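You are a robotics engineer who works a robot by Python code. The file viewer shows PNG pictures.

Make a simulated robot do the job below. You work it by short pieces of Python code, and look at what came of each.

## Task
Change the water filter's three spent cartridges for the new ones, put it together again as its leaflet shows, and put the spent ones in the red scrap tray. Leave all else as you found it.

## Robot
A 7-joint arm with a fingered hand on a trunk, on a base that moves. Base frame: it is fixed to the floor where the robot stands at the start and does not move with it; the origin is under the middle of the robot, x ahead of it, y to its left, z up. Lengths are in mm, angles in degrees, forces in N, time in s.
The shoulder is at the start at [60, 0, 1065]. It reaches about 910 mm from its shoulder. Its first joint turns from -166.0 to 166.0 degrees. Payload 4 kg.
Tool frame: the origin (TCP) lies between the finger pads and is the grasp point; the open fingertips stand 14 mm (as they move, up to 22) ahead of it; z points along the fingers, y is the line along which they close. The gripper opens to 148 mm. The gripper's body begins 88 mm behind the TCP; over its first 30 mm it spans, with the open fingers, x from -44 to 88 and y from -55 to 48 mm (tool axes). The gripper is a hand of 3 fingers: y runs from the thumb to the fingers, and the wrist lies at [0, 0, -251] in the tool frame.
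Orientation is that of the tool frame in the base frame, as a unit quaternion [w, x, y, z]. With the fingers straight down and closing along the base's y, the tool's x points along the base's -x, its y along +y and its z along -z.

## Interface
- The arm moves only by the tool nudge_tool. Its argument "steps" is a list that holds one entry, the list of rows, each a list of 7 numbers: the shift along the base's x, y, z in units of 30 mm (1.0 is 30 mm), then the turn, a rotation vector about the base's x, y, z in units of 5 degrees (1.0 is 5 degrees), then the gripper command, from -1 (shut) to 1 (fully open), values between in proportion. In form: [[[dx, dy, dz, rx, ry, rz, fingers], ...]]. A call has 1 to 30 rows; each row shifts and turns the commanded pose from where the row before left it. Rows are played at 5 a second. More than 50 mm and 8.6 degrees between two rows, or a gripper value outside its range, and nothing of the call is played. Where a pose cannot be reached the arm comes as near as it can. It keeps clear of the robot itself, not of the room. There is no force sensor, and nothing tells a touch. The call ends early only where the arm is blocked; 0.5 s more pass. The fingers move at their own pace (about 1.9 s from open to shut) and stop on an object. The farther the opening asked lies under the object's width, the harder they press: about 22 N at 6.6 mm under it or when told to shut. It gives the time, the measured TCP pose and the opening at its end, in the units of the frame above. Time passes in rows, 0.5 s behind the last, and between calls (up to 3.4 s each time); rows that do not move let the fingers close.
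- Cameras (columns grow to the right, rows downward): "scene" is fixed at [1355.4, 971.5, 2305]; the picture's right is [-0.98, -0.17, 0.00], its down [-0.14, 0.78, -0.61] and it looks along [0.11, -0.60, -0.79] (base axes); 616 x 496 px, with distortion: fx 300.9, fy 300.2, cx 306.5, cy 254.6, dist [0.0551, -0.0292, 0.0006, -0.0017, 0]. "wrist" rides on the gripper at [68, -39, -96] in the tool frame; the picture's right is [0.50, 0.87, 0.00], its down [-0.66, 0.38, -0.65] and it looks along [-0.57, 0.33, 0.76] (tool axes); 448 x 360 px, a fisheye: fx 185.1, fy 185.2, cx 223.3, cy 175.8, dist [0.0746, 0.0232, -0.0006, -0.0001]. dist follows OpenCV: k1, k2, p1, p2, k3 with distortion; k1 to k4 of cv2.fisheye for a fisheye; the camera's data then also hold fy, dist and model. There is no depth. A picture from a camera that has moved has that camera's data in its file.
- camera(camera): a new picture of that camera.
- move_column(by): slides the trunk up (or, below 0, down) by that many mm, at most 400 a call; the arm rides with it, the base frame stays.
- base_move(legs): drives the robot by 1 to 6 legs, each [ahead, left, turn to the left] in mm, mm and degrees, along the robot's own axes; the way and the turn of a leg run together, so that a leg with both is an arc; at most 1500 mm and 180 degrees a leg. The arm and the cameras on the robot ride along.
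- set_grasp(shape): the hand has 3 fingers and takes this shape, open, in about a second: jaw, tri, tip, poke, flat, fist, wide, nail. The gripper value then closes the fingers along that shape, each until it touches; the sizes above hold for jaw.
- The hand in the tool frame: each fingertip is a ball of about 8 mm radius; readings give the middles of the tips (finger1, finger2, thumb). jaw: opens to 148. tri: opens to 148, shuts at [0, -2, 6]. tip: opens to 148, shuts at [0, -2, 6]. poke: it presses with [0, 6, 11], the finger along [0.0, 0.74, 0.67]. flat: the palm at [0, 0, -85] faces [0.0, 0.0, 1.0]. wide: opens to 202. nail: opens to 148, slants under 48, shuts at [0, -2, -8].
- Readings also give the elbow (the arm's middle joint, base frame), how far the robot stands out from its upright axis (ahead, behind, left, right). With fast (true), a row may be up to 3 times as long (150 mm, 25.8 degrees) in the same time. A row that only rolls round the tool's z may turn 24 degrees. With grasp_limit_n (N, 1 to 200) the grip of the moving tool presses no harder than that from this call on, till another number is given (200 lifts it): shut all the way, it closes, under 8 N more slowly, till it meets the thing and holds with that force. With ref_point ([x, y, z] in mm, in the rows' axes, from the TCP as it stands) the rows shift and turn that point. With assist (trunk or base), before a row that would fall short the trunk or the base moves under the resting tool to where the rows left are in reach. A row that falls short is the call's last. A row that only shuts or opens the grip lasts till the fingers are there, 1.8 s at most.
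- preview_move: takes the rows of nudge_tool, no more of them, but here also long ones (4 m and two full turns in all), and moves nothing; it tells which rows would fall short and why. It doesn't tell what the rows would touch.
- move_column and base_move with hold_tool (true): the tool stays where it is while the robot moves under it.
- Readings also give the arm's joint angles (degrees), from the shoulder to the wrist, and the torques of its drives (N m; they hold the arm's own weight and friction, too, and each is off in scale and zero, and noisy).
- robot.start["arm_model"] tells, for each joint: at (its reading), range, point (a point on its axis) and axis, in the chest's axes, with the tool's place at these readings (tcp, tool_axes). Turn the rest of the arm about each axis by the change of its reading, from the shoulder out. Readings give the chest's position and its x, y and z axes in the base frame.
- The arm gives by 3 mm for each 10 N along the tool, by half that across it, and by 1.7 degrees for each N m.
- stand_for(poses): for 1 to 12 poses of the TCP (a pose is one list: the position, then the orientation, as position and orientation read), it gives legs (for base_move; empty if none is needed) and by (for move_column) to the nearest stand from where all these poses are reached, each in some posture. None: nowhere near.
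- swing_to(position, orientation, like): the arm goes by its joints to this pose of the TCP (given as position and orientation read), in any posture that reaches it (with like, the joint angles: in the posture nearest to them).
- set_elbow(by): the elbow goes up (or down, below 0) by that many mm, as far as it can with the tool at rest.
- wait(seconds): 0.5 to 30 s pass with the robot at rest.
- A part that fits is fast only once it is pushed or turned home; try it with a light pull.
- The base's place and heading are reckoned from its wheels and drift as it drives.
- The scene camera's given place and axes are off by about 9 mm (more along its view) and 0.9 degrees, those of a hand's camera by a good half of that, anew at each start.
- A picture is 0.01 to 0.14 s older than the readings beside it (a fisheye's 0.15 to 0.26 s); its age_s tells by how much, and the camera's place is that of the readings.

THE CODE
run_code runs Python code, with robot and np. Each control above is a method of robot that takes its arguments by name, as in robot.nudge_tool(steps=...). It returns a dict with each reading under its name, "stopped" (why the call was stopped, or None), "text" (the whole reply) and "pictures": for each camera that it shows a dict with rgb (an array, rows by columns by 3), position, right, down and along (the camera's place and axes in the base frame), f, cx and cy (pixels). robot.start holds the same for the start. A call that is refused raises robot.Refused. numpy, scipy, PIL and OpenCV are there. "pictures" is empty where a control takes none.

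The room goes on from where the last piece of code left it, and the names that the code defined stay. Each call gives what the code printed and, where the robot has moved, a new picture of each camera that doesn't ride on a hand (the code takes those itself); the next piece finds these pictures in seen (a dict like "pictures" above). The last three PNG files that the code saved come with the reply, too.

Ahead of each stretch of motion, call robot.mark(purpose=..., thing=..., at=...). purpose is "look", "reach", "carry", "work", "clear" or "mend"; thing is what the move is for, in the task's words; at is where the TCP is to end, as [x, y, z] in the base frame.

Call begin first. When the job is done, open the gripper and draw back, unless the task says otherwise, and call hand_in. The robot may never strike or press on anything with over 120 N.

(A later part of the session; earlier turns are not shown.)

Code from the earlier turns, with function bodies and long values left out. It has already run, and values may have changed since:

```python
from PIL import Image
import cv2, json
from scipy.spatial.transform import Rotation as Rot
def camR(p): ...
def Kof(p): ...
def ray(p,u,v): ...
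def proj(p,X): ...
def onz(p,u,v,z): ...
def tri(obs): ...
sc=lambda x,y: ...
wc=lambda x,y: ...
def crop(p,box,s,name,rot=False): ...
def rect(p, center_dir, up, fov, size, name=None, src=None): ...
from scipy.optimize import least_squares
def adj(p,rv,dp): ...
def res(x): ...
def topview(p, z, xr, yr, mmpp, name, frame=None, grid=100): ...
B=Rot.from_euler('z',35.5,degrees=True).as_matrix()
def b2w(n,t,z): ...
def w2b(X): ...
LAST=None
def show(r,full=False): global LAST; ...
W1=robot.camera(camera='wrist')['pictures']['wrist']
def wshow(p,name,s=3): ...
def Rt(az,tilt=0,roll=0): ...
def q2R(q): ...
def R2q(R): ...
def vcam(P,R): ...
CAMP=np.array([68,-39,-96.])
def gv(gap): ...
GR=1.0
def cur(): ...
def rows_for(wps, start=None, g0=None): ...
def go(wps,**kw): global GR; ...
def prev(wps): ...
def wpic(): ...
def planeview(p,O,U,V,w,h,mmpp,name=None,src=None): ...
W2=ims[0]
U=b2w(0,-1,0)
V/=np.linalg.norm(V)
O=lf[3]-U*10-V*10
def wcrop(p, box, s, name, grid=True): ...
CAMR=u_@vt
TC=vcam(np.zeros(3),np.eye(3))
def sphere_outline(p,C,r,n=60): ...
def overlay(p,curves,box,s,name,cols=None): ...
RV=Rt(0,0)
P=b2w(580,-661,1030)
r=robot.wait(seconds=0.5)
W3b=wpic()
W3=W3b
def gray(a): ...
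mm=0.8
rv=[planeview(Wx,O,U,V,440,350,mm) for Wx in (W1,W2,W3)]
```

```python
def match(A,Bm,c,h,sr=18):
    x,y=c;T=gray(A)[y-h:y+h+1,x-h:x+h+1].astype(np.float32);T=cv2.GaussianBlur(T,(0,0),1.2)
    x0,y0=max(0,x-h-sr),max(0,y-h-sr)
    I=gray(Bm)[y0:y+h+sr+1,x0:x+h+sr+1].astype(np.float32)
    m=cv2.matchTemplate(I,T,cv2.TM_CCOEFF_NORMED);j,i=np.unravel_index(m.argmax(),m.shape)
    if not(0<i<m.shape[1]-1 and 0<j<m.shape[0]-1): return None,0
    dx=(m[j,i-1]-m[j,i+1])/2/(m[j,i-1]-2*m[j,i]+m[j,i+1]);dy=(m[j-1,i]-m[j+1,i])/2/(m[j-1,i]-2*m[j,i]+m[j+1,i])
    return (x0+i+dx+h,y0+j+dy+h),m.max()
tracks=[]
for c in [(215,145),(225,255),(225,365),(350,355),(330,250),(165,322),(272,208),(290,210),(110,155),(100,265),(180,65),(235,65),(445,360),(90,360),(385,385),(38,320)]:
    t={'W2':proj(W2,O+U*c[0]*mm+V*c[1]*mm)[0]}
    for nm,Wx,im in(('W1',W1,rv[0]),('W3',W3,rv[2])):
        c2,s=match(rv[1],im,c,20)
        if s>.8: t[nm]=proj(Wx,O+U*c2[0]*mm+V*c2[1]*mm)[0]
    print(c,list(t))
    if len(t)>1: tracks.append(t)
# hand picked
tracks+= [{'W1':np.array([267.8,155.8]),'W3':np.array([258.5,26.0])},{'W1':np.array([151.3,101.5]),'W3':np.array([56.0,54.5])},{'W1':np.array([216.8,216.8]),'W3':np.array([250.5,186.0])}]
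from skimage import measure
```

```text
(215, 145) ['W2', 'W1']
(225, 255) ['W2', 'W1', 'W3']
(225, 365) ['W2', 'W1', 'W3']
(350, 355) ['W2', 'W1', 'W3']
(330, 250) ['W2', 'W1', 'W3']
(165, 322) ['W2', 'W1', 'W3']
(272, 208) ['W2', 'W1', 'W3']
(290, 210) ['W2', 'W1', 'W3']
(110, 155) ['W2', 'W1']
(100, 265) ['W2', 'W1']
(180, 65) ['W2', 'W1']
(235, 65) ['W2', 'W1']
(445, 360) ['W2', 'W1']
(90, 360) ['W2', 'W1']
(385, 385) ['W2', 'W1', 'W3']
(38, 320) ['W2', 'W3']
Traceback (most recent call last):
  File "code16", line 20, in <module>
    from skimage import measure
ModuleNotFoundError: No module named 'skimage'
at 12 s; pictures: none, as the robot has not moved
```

```python
from scipy.ndimage import map_coordinates, gaussian_filter1d
def chan(p,kind):
    a=p['rgb'].astype(float)
    if kind=='blue': return a[...,2]-a[...,0]
    if kind=='gray': return a.mean(-1)
    if kind=='rgb': return a
def snap(p,pts,nrm,kind,sign,sr=3,thr=4):
    I=chan(p,kind);s=np.arange(-sr,sr+.01,.2);out=[]
    for q,n in zip(pts,nrm):
        t=np.array([-n[1],n[0]]);prof=0
        for o_ in(-.6,0,.6):
            xy=q+s[:,None]*n+o_*t
            if I.ndim==2: prof=prof+map_coordinates(I,[xy[:,1],xy[:,0]],order=1,mode='nearest')/3
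            else: prof=prof+np.stack([map_coordinates(I[...,k],[xy[:,1],xy[:,0]],order=1,mode='nearest') for k in range(3)],-1)/3
        g=gaussian_filter1d(prof,2.5,axis=0,order=1,mode='nearest')*5
        g=np.linalg.norm(g,axis=1) if g.ndim==2 else (g*sign if sign else abs(g))
        i=g.argmax()
        if 0<i<len(s)-1 and g[i]>thr:
            d=(g[i-1]-g[i+1])/2/(g[i-1]-2*g[i]+g[i+1]);out.append(q+(s[i]+d*.2)*n)
    return np.array(out).reshape(-1,2)
ZAX=np.array([0,0,1.])
def circ3(p,C,r,ang,ax=ZAX):
    # angle 0 = far from camera
    d=C-p['position'];e1=d-ax*(d@ax);e1/=np.linalg.norm(e1);e2=np.cross(ax,e1);a=np.radians(ang)
    return C+r*(np.cos(a)[:,None]*e1+np.sin(a)[:,None]*e2)
def circ(p,C,r,a0=0,a1=360,n=73,ax=ZAX): return proj(p,circ3(p,np.array(C,float),r,np.linspace(a0,a1,n),ax))
def snap_circle(p,C,r,a0,a1,kind,sign,sr=3,n=None,thr=4,ax=ZAX):
    n=n or max(4,int((a1-a0)/6));ang=np.linspace(a0,a1,n);C=np.array(C,float)
    pts=proj(p,circ3(p,C,r,ang,ax));t=proj(p,circ3(p,C,r,ang+1,ax))-proj(p,circ3(p,C,r,ang-1,ax))
    nr=np.c_[t[:,1],-t[:,0]];nr/=np.linalg.norm(nr,axis=1)[:,None]
    nr*=np.sign(((proj(p,circ3(p,C,r+1,ang,ax))-pts)*nr).sum(1))[:,None]
    return snap(p,pts,nr,kind,sign,sr,thr)
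def side3(p,C,r,hs,sd,ax=ZAX):
    d=C-p['position'];e1=d-ax*(d@ax);L=np.linalg.norm(e1);e1/=L;e2=np.cross(ax,e1);c=r/L
    return C+r*(-c*e1+sd*np.sqrt(1-c*c)*e2)+np.array(hs)[:,None]*ax
def snap_side(p,C,r,h0,h1,sd,kind,sign,sr=3,n=12,thr=4,ax=ZAX):
    hs=np.linspace(h0,h1,n);C=np.array(C,float);pts=proj(p,side3(p,C,r,hs,sd,ax));t=proj(p,side3(p,C,r,hs+1,sd,ax))-pts
    nr=np.c_[t[:,1],-t[:,0]];nr/=np.linalg.norm(nr,axis=1)[:,None]
    nr*=np.sign(((proj(p,side3(p,C,r+1,hs,sd,ax))-pts)*nr).sum(1))[:,None]
    return snap(p,pts,nr,kind,sign,sr,thr)
def camrays(p,uv):
    uv=np.atleast_2d(uv);x=(uv[:,0]-p['cx'])/p['f'];y=(uv[:,1]-p['cy'])/p['fy'];rd=np.maximum(np.hypot(x,y),1e-9);k=p['dist'];th=rd.copy()
    for _ in range(8):
        th-=(th*(1+k[0]*th**2+k[1]*th**4+k[2]*th**6+k[3]*th**8)-rd)/(1+3*k[0]*th**2+5*k[1]*th**4+7*k[2]*th**6+9*k[3]*th**8)
    return np.c_[np.sin(th)*x/rd,np.sin(th)*y/rd,np.cos(th)]
def res_circle(p,uv,C,r,ax=ZAX):
    D=camrays(p,uv)@camR(p);o=p['position'];s=((C-o)@ax)/(D@ax);X=o+D*s[:,None]-C;rho=np.linalg.norm(X,axis=1);e=X/rho[:,None]
    T=np.cross(ax,e);nn=np.cross(T,D);nn/=np.linalg.norm(nn,axis=1)[:,None]
    return (rho-r)*np.abs((e*nn).sum(1))/s*190
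def res_side(p,uv,C,r,ax=ZAX):
    D=camrays(p,uv)@camR(p);o=p['position'];nn=np.cross(D,ax);L=np.linalg.norm(nn,axis=1);nn/=L[:,None]
    d=C-o;dh=np.linalg.norm(d-ax*(d@ax))
    return (np.abs(nn@d)-r)/(dh/L)*190
def cyl_curves(p,C,r,h,ax=ZAX):
    C=np.array(C,float)
    return [circ(p,C,r,ax=ax),circ(p,C-ax*h,r,90,270,ax=ax)]+[proj(p,side3(p,C,r,np.linspace(0,-h,6),sd,ax)) for sd in(1,-1)]
def toolpose(p):
    R=camR(p).T@CAMR;u_,_,vt=np.linalg.svd(R);R=u_@vt
    return p['position']-R@CAMP,R
def cal(p,m,dpose=None):
    # m: rot (cam axes, deg), shift (cam axes)
    q=dict(p);M=camR(p);pos=p['position']+M.T@m[3:6];M=Rot.from_rotvec(np.radians(m[:3])).as_matrix().T@M
    q['position']=pos;q['right'],q['down'],q['along']=M
    if dpose is not None: q=adj(q,dpose[:3],dpose[3:])
    return q
M0=np.array([0,0,0,5.,0,0])
a,b=cal(W1,M0),cal(W3,M0)
caps=[tri([(a,235,208.5),(b,212,127)])[0],None,tri([(a,147.5,178),(b,44,140)])[0]];caps[1]=(caps[0]+caps[2])/2
print([w2b(c).round(1) for c in caps])
overlay(a,sum([cyl_curves(a,c,26,22) for c in caps],[]),(120,90,280,230),6,'a.png')
overlay(b,sum([cyl_curves(b,c,26,22) for c in caps],[]),(10,15,280,200),5,'b.png');
```

```text
[array([ 571.7, -661.1,  984.9]), array([ 572.6, -753.9,  986.8]), array([ 573.6, -846.6,  988.8])]
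at 12 s; pictures: a.png, b.png
```

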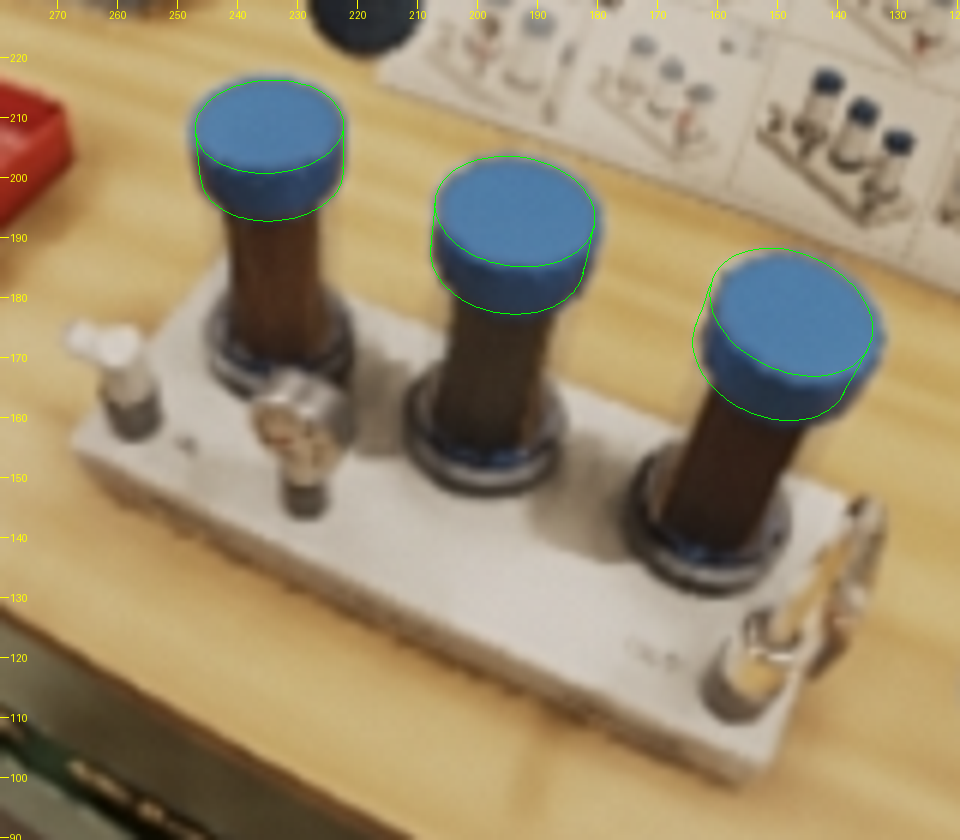

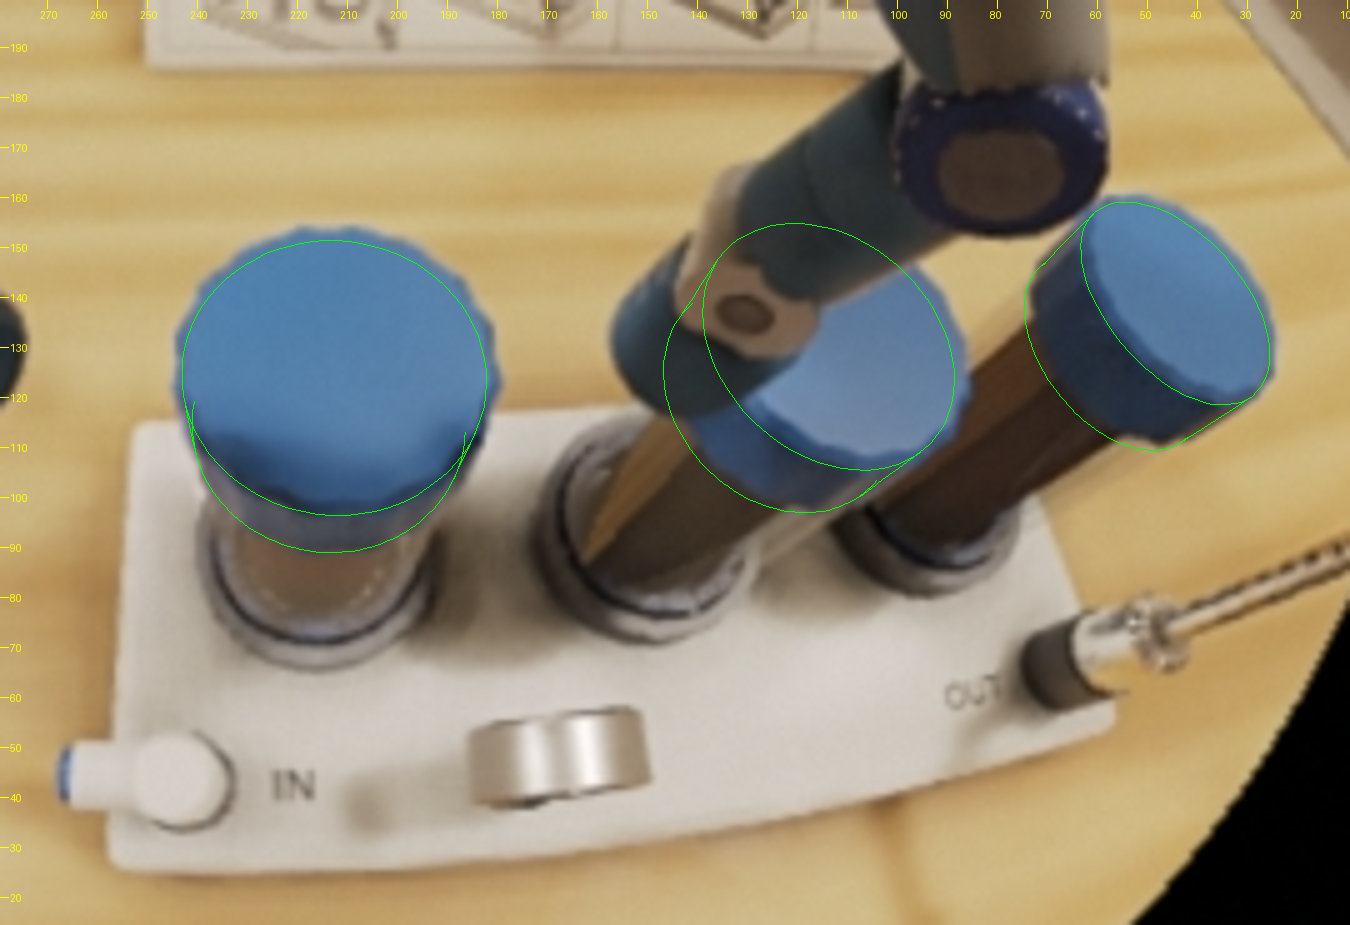

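```python
views={'W1':W1,'W2':W2,'W3':W3};vn=list(views)
X0=np.array([tri([(cal(views[k],M0),*uv) for k,uv in t.items()])[0] for t in tracks])
x=np.r_[M0,np.zeros(18),np.array(caps)[:,:2].ravel(),986,26.5,22,X0.ravel()]
def unpack(x):
    m=x[:6];V={k:cal(views[k],m,x[6+6*i:12+6*i]) for i,k in enumerate(vn)}
    C=np.c_[x[24:30].reshape(3,2),np.full(3,x[30])]
    return m,V,C,x[31],x[32],x[33:].reshape(-1,3)
# symmetric finger features (finger1 vs thumb side) and finger2 centre line, raw px
e_r=np.array([.5,.866,0]);e_f=np.array([-.866,.5,0])
def finger_res(m):
    T=cal(TC,m);out=[]
    o_,d=ray(T,218.3,229);s=(np.array([-71,41,6.])-o_)@d;out.append((o_+s*d)@e_r/.7)
    for uv,tp in(((333.3,114.5),[70.9,41,6]),((100.5,116),[0,-82,6])):
        pass
    return np.array(out)
for it in range(3):
    m,V,C,rc,hc,X=unpack(x);E=[]
    for k,i,top,bot in[('W1',0,(-90,90),(110,250)),('W1',1,(-90,90),(110,250)),('W1',2,(-90,90),(110,250)),('W3',0,(-100,100),(130,230)),('W3',2,(-60,90),(110,250))]:
        E.append((k,i,0,snap_circle(V[k],C[i],rc,*top,'blue',-1,sr=4 if it==0 else 2)))
        E.append((k,i,1,snap_circle(V[k],C[i]-ZAX*hc,rc,*bot,'blue',-1,sr=4 if it==0 else 2)))
    def res(x):
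        m,V,C,rc,hc,X=unpack(x);r=[m[:3]/.4,m[3:]/3.5,finger_res(m)]
        dp=x[6:24].reshape(3,6);r+=[dp[:,:3].ravel()/.15,dp[:,3:].ravel()/.7]
        for t,Xi in zip(tracks,X):
            for k,uv in t.items(): r.append((proj(V[k],Xi)[0]-uv)/.4)
        for k,i,b_,uv in E: r.append(res_circle(V[k],uv,C[i]-ZAX*hc*b_,rc)/1.0)
        r.append([(X[-3,2]-X[-2,2])/.5])
        return np.concatenate(r)
    o=least_squares(res,x,loss='soft_l1');x=o.x
m,V,C,rc,hc,X=unpack(x)
cov=np.linalg.inv(o.jac.T@o.jac);print('mount',m.round(2),np.sqrt(np.diag(cov))[:6].round(2),'cost',o.cost,len(o.fun))
print(x[6:24].reshape(3,6).round(2));print([w2b(c).round(1) for c in C],rc,hc,np.sqrt(np.diag(cov))[24:33].round(1));print([w2b(c).round(1) for c in X[-3:]])
overlay(V['W3'],sum([cyl_curves(V['W3'],c,rc,hc) for c in C],[]),(10,15,280,200),5,'b.png');
MC=m.copy();CAPS=C.copy()
```

```text
mount [-0.29  0.07  0.03  4.67  3.97 -7.91] [0.27 0.23 0.19 1.05 3.33 2.55] cost 13.371449937135718 374
[[-0.02 -0.01 -0.06  0.13 -0.14  0.39]
 [-0.06  0.02  0.07 -0.39 -0.    0.04]
 [ 0.07 -0.08 -0.02  0.22  0.14 -0.45]]
[array([ 570.8, -661.5,  996.6]), array([ 572.3, -756.3,  996.6]), array([ 574.3, -850.9,  996.6])] 26.856340198128017 21.57579961772792 [2.2 2.1 2.1 2.2 2.  2.1 3.9 0.3 0.8]
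[array([ 487.6, -608.2,  867.8]), array([ 493.2, -906.8,  867.8]), array([ 788.3, -591.5,  849.2])]
at 12 s; pictures: b.png
```

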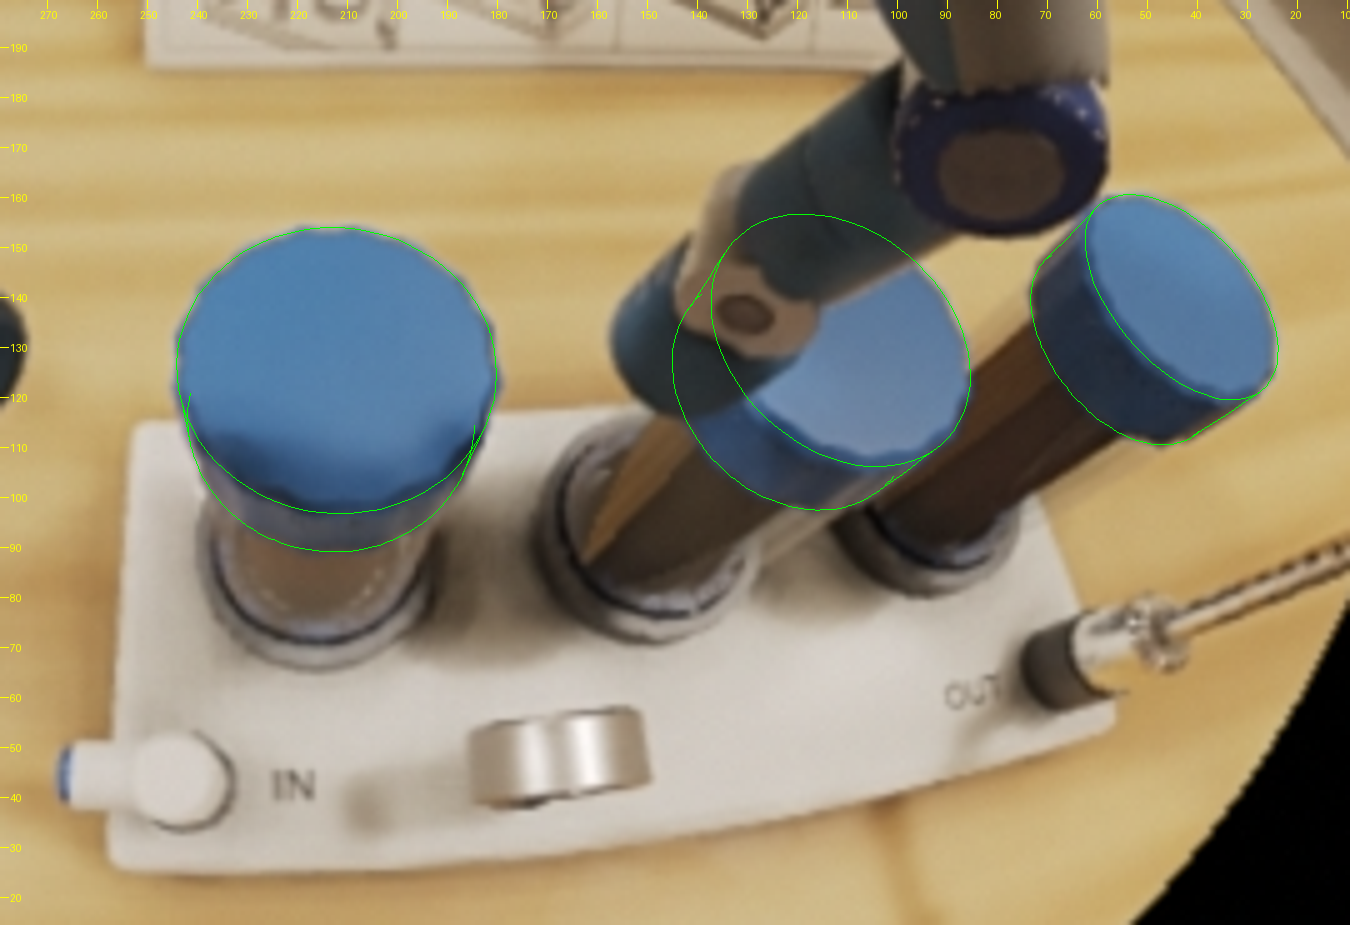

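```python
tipsO=np.array([[70.8,40.7,6.4],[-71.4,41.2,6.5],[0.2,-81.8,5.4]]);tips3=np.array(LAST['fingertips'])
T1=cal(TC,MC);T0=cal(TC,M0)
a=overlay(W2,[sphere_outline(T1,t,10) for t in tipsO]+[sphere_outline(T0,t,10) for t in tipsO],(70,85,370,250),5,'a.png',['lime']*3+['red']*3)
b=overlay(W3,[sphere_outline(T1,t,10) for t in tips3]+[sphere_outline(T0,t,10) for t in tips3],(70,85,370,250),5,'b.png',['lime']*3+['red']*3)
```

```text
at 12 s; pictures: a.png, b.png
```

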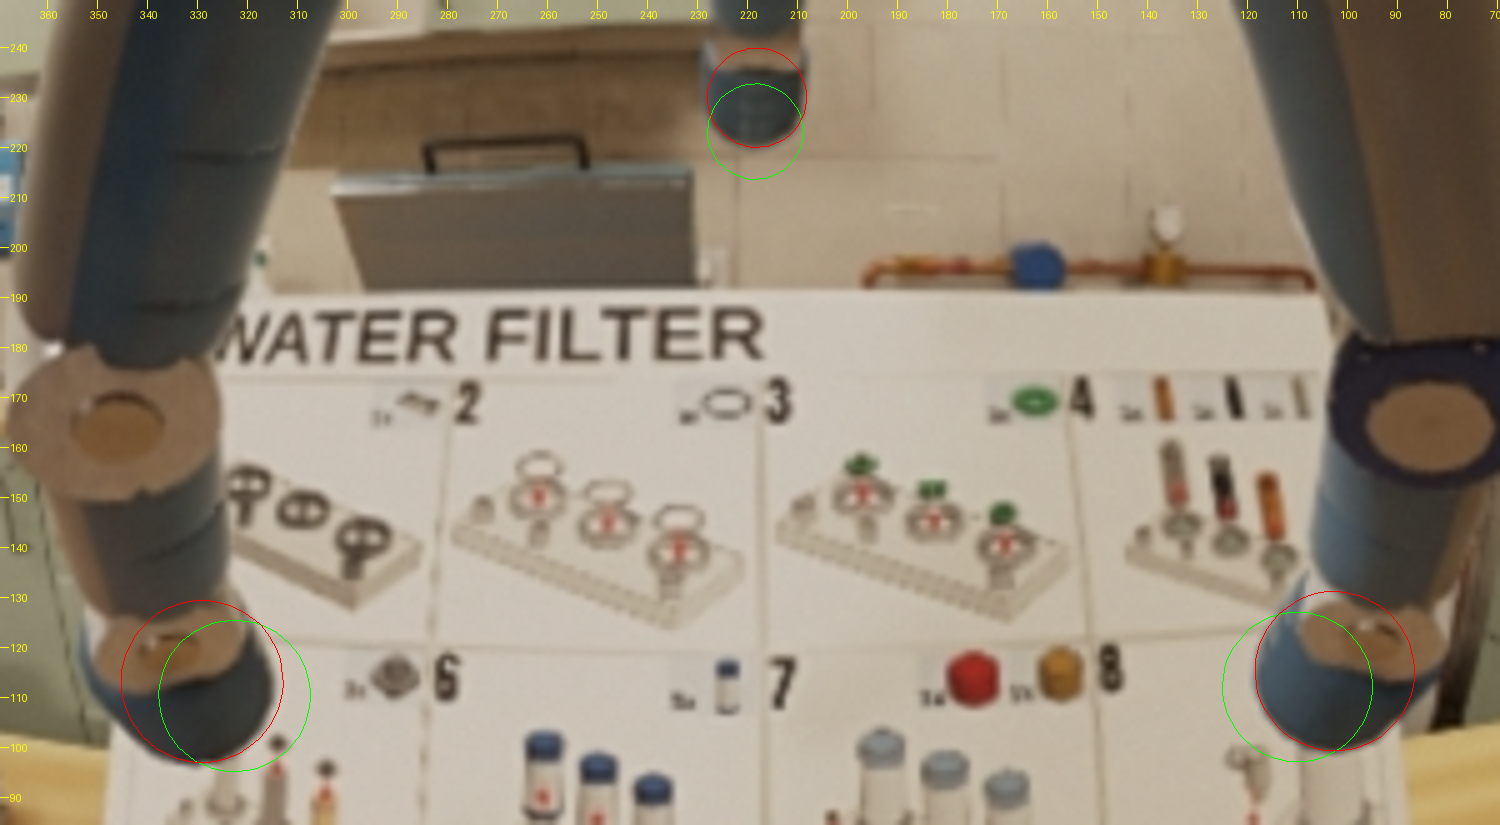

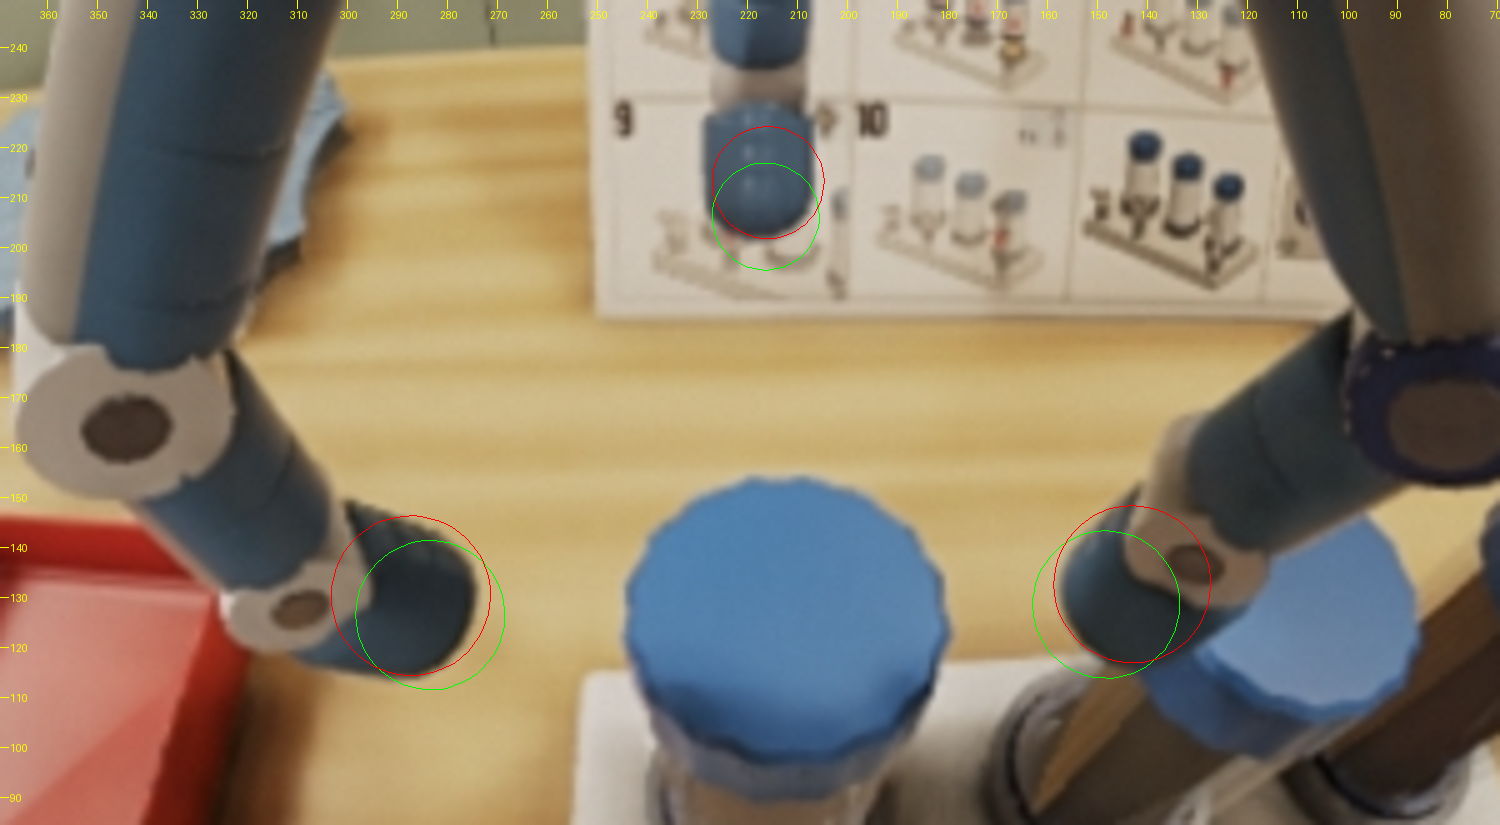

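```python
def snap_tip(p,T,C,r,dir_px,half=60,sr=3):
    pts=sphere_outline(T,C,r,73)[:-1];c=proj(T,C)[0];n=pts-c;n/=np.linalg.norm(n,axis=1)[:,None]
    d=np.array(dir_px,float);d/=np.linalg.norm(d);k=n@d>np.cos(np.radians(half))
    return snap(p,pts[k],n[k],'gray',1,sr)
TE=[]
for Wx,tp in((W2,tipsO),(W3,tips3)):
    for c,dr in zip(tp,[(-1,-1),(0,-1),(1,-1)]):
        TE.append((c,snap_tip(Wx,T0,c,9.5,dr)))
def tipres(m,rt,dc):
    T=cal(TC,m);out=[]
    for (c,uv),d in zip(TE,dc):
        D=camrays(T,uv)@camR(T);v=c+d-T['position'];L=np.linalg.norm(v)
        out.append((np.arccos(D@v/L)-np.arcsin(rt/L))*190/1.0)
    return np.concatenate(out+[dc.ravel()/.6])
oo=least_squares(lambda y:np.r_[tipres(y[:6],y[6],y[7:].reshape(-1,3)),y[:3]/.4,y[3:6]/3.5],np.r_[M0,9.5,np.zeros(18)],loss='soft_l1');print(oo.x[:7].round(2),oo.cost,len(oo.fun))
N=len(x)
def res2(y):
    xx=y[:N];r=res(xx);return np.r_[r,tipres(xx[:6],y[N],y[N+1:].reshape(-1,3))]
o=least_squares(res2,np.r_[x,9.5,np.zeros(18)],loss='soft_l1');x2=o.x[:N]
m,V,C,rc,hc,X=unpack(x2)
cov=np.linalg.inv(o.jac.T@o.jac);print('mount',m.round(2),np.sqrt(np.diag(cov))[:6].round(2),'cost',o.cost,len(o.fun),o.x[N])
print(x2[6:24].reshape(3,6).round(2));print([w2b(c).round(1) for c in C],rc,hc,np.sqrt(np.diag(cov))[24:33].round(1));print([w2b(c).round(1) for c in X[-3:]])
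MC=m.copy();CAPS=C.copy()
```

```text
[-0.14  0.06  0.13  3.9  -0.01  1.15  9.81] 4.358486327628662 168
mount [-0.39 -0.13 -0.09  4.57 -0.41  0.61] [0.24 0.23 0.18 0.7  0.75 0.75] cost 23.179694462479087 536 9.687198840830732
[[ 0.01 -0.16 -0.15  0.15 -0.26  0.72]
 [-0.3   0.2   0.07 -1.28 -0.22 -0.45]
 [ 0.35 -0.25  0.06  0.63  0.59 -0.12]]
[array([ 574.8, -661.7,  988.3]), array([ 576.5, -756.7,  988.3]), array([ 578.7, -851.5,  988.3])] 26.823897539550927 21.93726377520799 [1.1 1.3 1.3 1.2 1.5 1.  1.4 0.3 0.8]
[array([ 492.4, -608.6,  858.4]), array([ 498.1, -908. ,  858.4]), array([ 796.9, -591. ,  838.5])]
at 12 s; pictures: none, as the robot has not moved
```

```python
EST=None;PIC=None;LOG=[]
def look():
    global EST,PIC
    p=wpic();P,R=toolpose(p);P2=np.array(LAST['position']);R2=q2R(LAST['orientation'])
    Pm=(P+P2)/2;Rm=Rot.from_matrix([R,R2]).mean().as_matrix()
    EST=(Pm,Rm);p['raw']=(P,R,P2,R2)
    q=dict(p);q['position']=Pm+Rm@CAMP;q['right'],q['down'],q['along']=CAMR@Rm.T
    q['tcp']=Pm;q['R']=Rm;q['tips']=np.array(LAST['fingertips']);q['J']=LAST['joint angles']
    q['nom']=dict(q)
    PIC=cal(q,MC);LOG.append(PIC)
    print('  est',w2b(Pm).round(1),'diff',w2b(P-P2).round(1),'ori vs RV',(np.degrees(Rot.from_matrix(Rm@RV.T).as_rotvec())@B).round(2),'dR',(np.degrees(Rot.from_matrix(R@R2.T).as_rotvec())@B).round(2))
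    return PIC
def cur(): return EST
_go=go
def go(wps,**kw):
    global GR
    rows,g=rows_for(wps)
    for i in range(0,len(rows),30):
        r=robot.nudge_tool(steps=[rows[i:i+30]],**kw)
        show(r)
        if r['stopped']: print(r['text']);break
    GR=g
    print('  tq',r['joint torques'],'tips',r['fingertips'])
    look()
    return r
look()
P=b2w(574.8,-661.7,982)
robot.mark(purpose='reach',thing='left housing',at=list(P))
r=go([(b2w(574.8,-661.7,1005),RV,gv(80),15),(P,RV,gv(80),12)])
W4=PIC
overlay(W4,sum([cyl_curves(W4,c,rc,hc) for c in CAPS],[]),(60,40,380,260),4,'a.png');
```

```text
est [ 579.6 -656.8 1033.9] diff [ 1.9 -0.3 -1.1] ori vs RV [-0.06 -0.67  0.13] dR [-0.08 -0.01  0.03]
t 13.5 pos(b) [ 576.  -662.3  982.3] gap 78.7 J [2.6, 29.2, -4.9, 104.5, 2.9, 46.3, -69.4] stop None
  tq [-0.09, -13.08, -0.51, -5.05, -0.05, 0.11, -0.05] tips [[41.1, 24.1, 6.7], [-40.7, 24.0, 5.9], [-0.2, -46.8, 5.5]]
  est [ 576.2 -662.8  981.4] diff [ 0.4 -0.9 -1.7] ori vs RV [-0.34  0.06  0.1 ] dR [ 0.02 -0.06 -0.04]
at 13 s; pictures: scene, a.png
```

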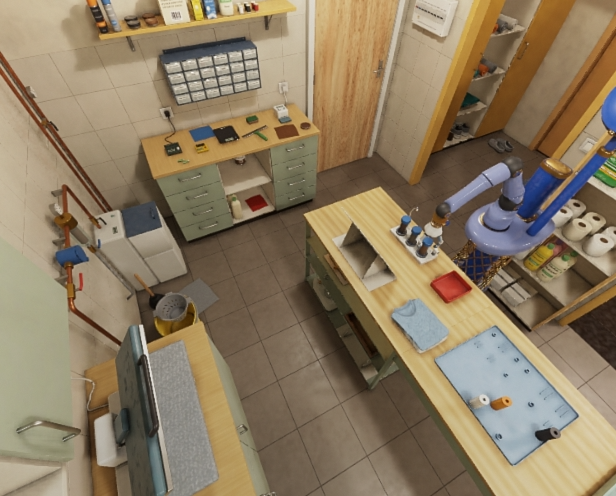

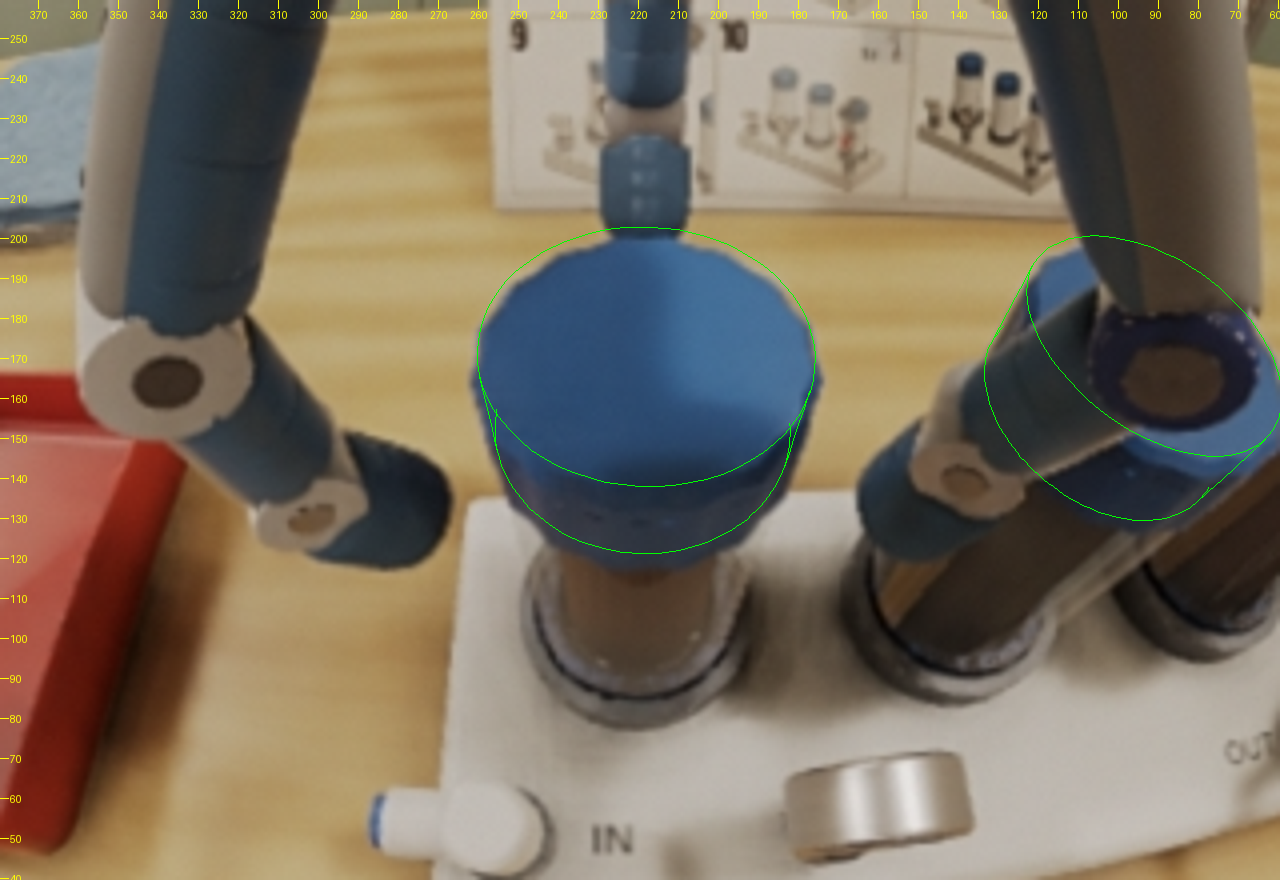

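```python
def fit_cap(p,C0,top=(-100,100),bot=(130,230),fixz=None,ax=ZAX,zs=3):
    C=np.array(C0,float)
    for it in range(4):
        a=snap_circle(p,C,rc,*top,'blue',-1,sr=5 if it==0 else 2,ax=ax);b=snap_circle(p,C-ax*hc,rc,*bot,'blue',-1,sr=5 if it==0 else 2,ax=ax)
        o=least_squares(lambda c:np.r_[res_circle(p,a,c,rc,ax),res_circle(p,b,c-ax*hc,rc,ax),(c[2]-C0[2])/zs],C,loss='soft_l1',f_scale=.7);C=o.x
    print('cap',w2b(C).round(1),'rel tcp',w2b(C-p['tcp']).round(1),'rms',np.std(o.fun).round(2),len(o.fun))
    return C
fit_cap(W4,CAPS[0])
W4b=look();c=fit_cap(W4b,CAPS[0])
print(np.abs(W4b['rgb'].astype(float)-W4['rgb']).mean())
overlay(W4b,cyl_curves(W4b,c,rc,hc),(60,40,380,260),4,'a.png');
```

```text
cap [ 572.2 -661.8  987.6] rel tcp [-3.9  0.9  6.1] rms 0.41 50
  est [ 576.2 -662.8  981.4] diff [ 0.4 -0.9 -1.7] ori vs RV [-0.34  0.06  0.1 ] dR [ 0.02 -0.06 -0.04]
cap [ 572.2 -661.8  987.6] rel tcp [-4.   0.9  6.2] rms 0.41 50
3.603077463624339
at 13 s; pictures: a.png
```

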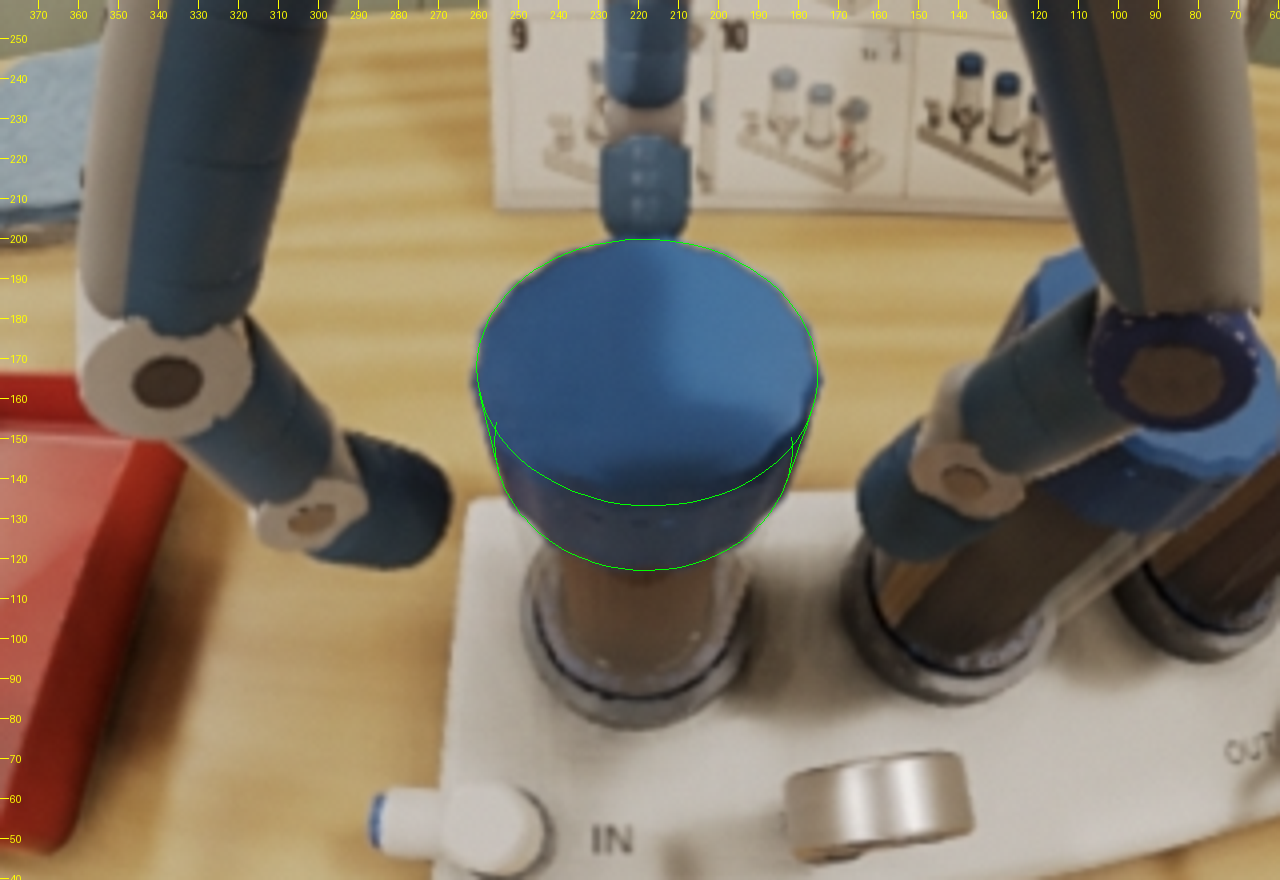

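```python
def rel(n=0,t=0,z=0): return EST[0]+b2w(n,t,z)
r=go([(rel(-3.6,.9,0),None,None,10),(None,None,gv(40),10)])
W5=PIC;c=fit_cap(W5,c)
def tipcentre(tips):
    t=np.array(tips)[:,:2];A=2*(t[1:]-t[0]);b=(t[1:]**2).sum(1)-(t[0]**2).sum();c=np.linalg.solve(A,b)
    return (B.T@EST[1]@np.r_[c,0]).round(1),round(float(np.linalg.norm(t[0]-c)),1)
print(tipcentre(LAST['fingertips']))
overlay(W5,cyl_curves(W5,c,rc,hc),(60,40,380,260),4,'a.png');
```

```text
t 14.7 pos(b) [ 572.2 -661.4  981.8] gap 50.2 J [2.6, 28.9, -4.9, 105.2, 2.8, 45.9, -69.4] stop None
  tq [-0.57, -13.72, -0.14, -5.6, 0.14, -0.36, -0.04] tips [[30.7, 17.7, 5.6], [-26.4, 15.5, 6.2], [0.2, -33.0, 5.6]]
  est [ 572.9 -661.9  981.3] diff [ 1.5 -1.1 -1. ] ori vs RV [-0.31  0.05  0.03] dR [ 0.08 -0.08  0.06]
cap [ 571.9 -661.   988. ] rel tcp [-1.   0.9  6.7] rms 0.4 50
(array([-2.4,  1.4, -0. ]), 33.1)
at 15 s; pictures: scene, a.png
```

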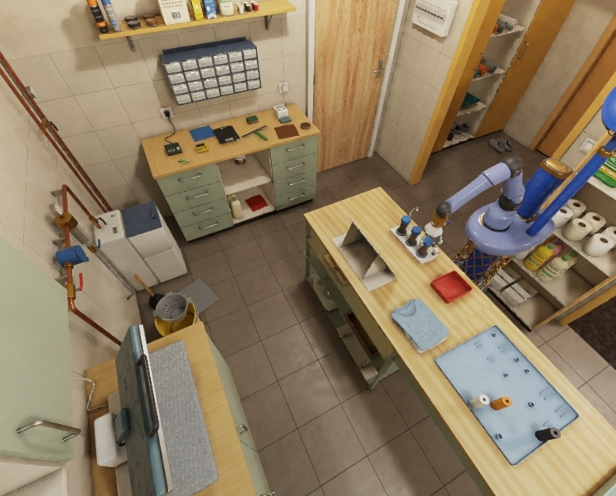

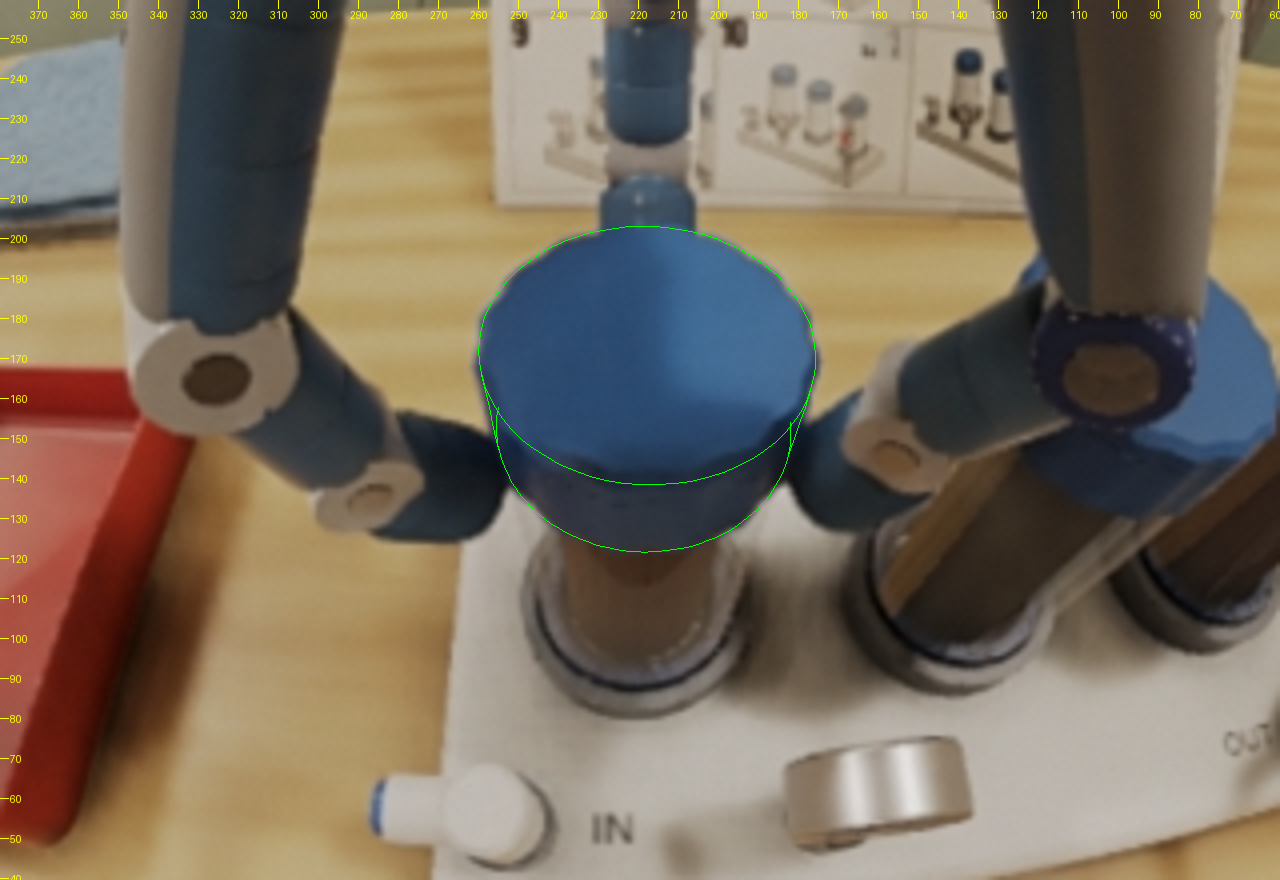

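```python
GRASP1=EST[0].copy()
robot.mark(purpose='work',thing='left housing',at=list(rel(0,0,130)))
r=go([(rel(0,0,12),None,None,3)])
W6=PIC;c=fit_cap(W6,c+ZAX*10,zs=10)
overlay(W6,cyl_curves(W6,c,rc,hc)+sum([cyl_curves(W6,k+b2w(-2.9,0,0),rc,hc) for k in CAPS[1:]],[]),(40,30,380,260),4,'a.png');
```

```text
t 16.1 pos(b) [ 573.4 -661.6  986.6] gap 48.9 J [2.5, 28.4, -4.9, 104.8, 2.8, 47.3, -69.0] stop None
  tq [-2.02, -20.38, 0.69, -9.65, 0.71, 0.21, 0.08] tips [[29.9, 16.5, 5.8], [-27.1, 15.0, 5.1], [0.2, -33.0, 5.6]]
  est [ 573.3 -662.4  986.3] diff [-0.2 -1.4 -0.6] ori vs RV [-0.2   0.42 -0.32] dR [-0.06  0.08  0.04]
cap [ 572.6 -661.7  992.3] rel tcp [-0.7  0.6  6. ] rms 0.41 50
at 16 s; pictures: scene, a.png
```

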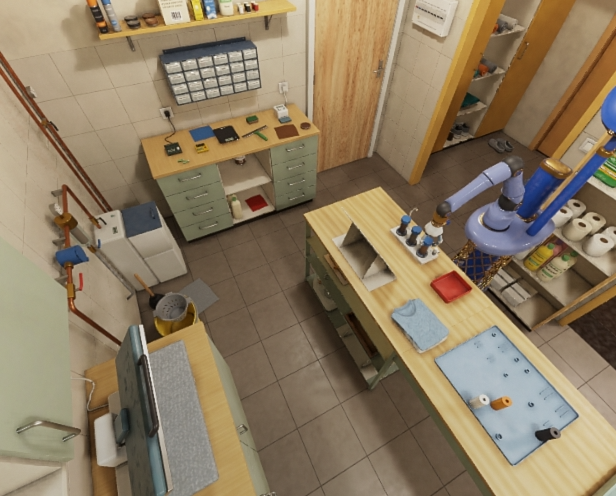

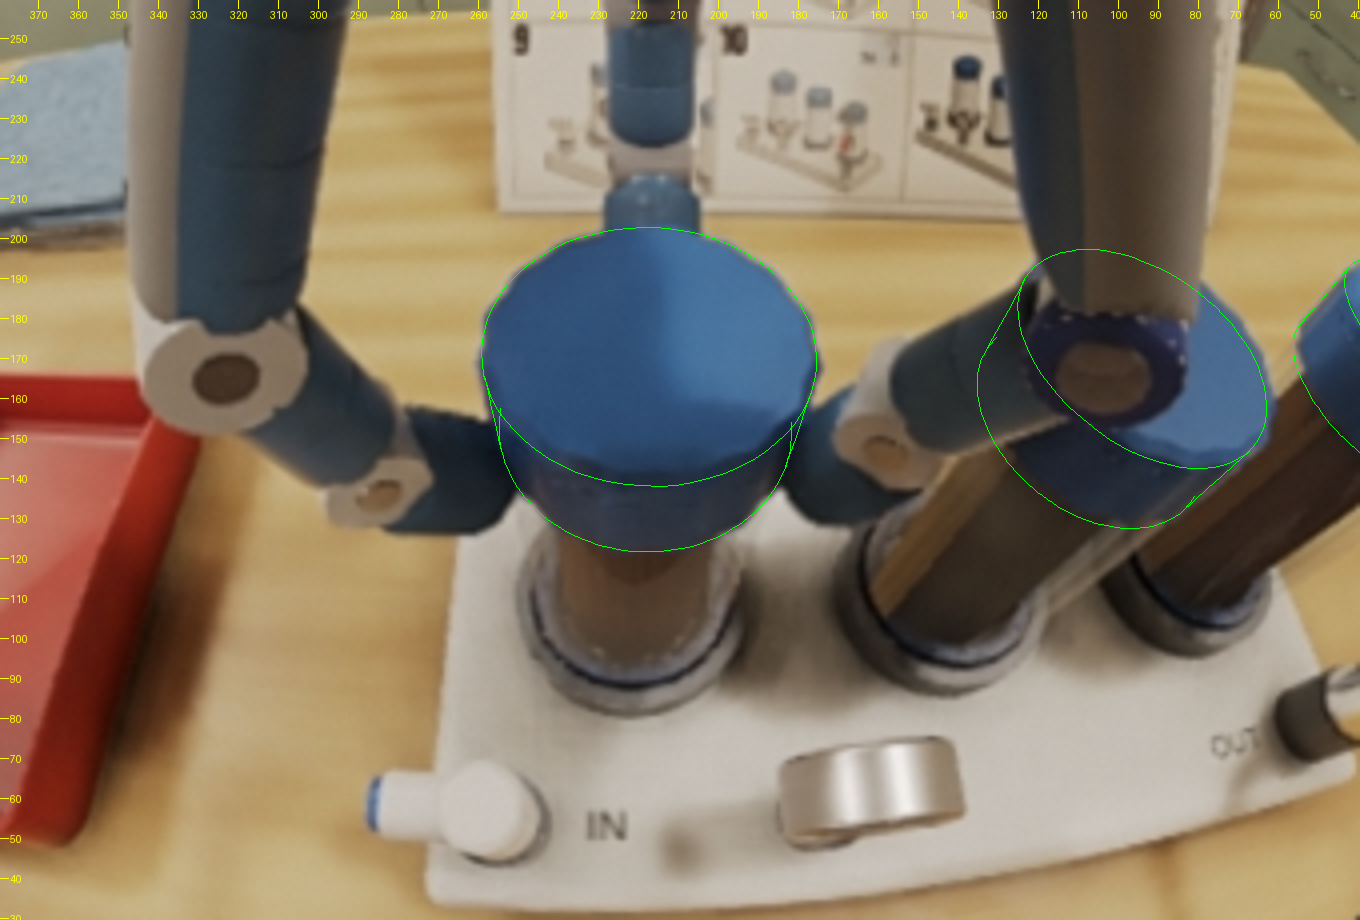

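```python
r=go([(rel(0,0,-12),None,None,4)])
W7=PIC
Image.fromarray(np.hstack([np.array(wcrop(w,(30,20,300,210),3,None)) for w in (W5,W7)])).save('a.png')
```

```text
t 16.9 pos(b) [ 573.8 -660.9  980.5] gap 48.7 J [2.3, 29.1, -4.8, 104.9, 2.7, 46.2, -68.7] stop None
  tq [-0.5, -13.52, -0.12, -4.95, 0.13, 0.42, 0.01] tips [[29.7, 17.7, 5.9], [-27.1, 15.0, 5.1], [-0.7, -31.3, 6.2]]
  est [ 573.8 -661.1  981. ] diff [-0.1 -0.5  1. ] ori vs RV [-0.34  0.17 -0.36] dR [-0.11 -0.02  0.2 ]
at 17 s; pictures: scene, a.png
```

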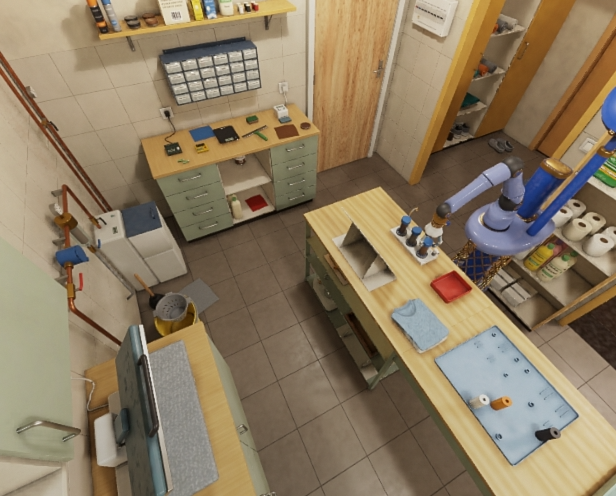

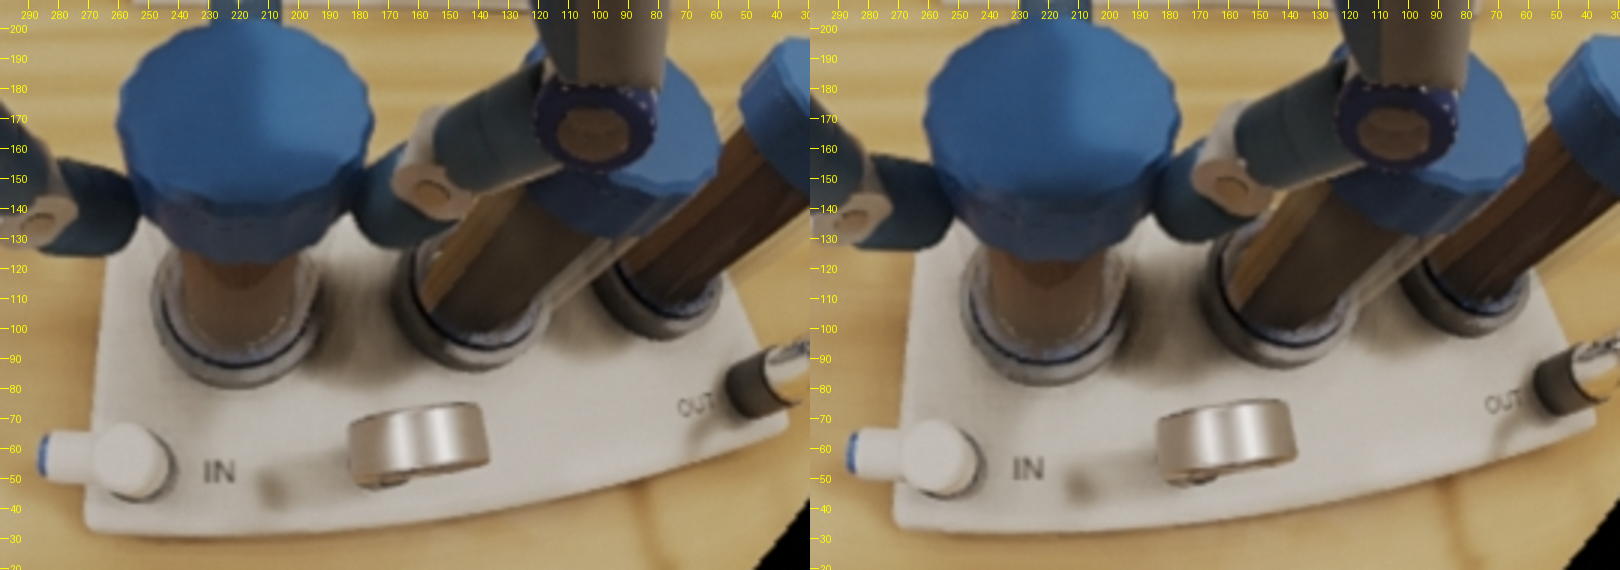

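```python
def turn(deg,dz=0,axis_off=(0,0),step=6,g=None):
    P,R=EST;c=P+b2w(axis_off[0],axis_off[1],0);n=max(1,int(np.ceil(abs(deg)/step)));w=[]
    for i in range(1,n+1):
        Q=Rot.from_euler('z',deg*i/n,degrees=True).as_matrix()
        w.append((c+Q@(P-c)+ZAX*dz*i/n,Q@R,g,50,24))
    return w
robot.mark(purpose='work',thing='left housing',at=list(EST[0]))
r=go(turn(25,0,(-1,.7),5))
W8=PIC
wcrop(W8,(40,10,400,260),4,'a.png')
def tv(p,z,name=None,xr=(460,700),yr=(-950,-560),mm=.5): return topview(p,z,xr,yr,mm,name,B,50)
Image.fromarray(np.hstack([np.array(tv(w,858)) for w in (W7,W8)])).save('b.png')
```

```text
t 18.3 pos(b) [ 573.5 -660.5  980. ] gap 48.8 J [7.3, 28.9, 1.4, 105.4, -1.2, 45.6, -90.2] stop None
  tq [0.29, -10.93, -0.01, -3.2, -0.31, 0.76, -0.17] tips [[29.8, 19.0, 6.6], [-28.5, 15.8, 5.3], [-0.6, -30.9, 5.7]]
  est [ 573.6 -660.5  979.9] diff [ 0.2  0.  -0.3] ori vs RV [-0.22 -0.11 24.41] dR [-0.    0.05 -0.  ]
at 18 s; pictures: scene, a.png, b.png
```

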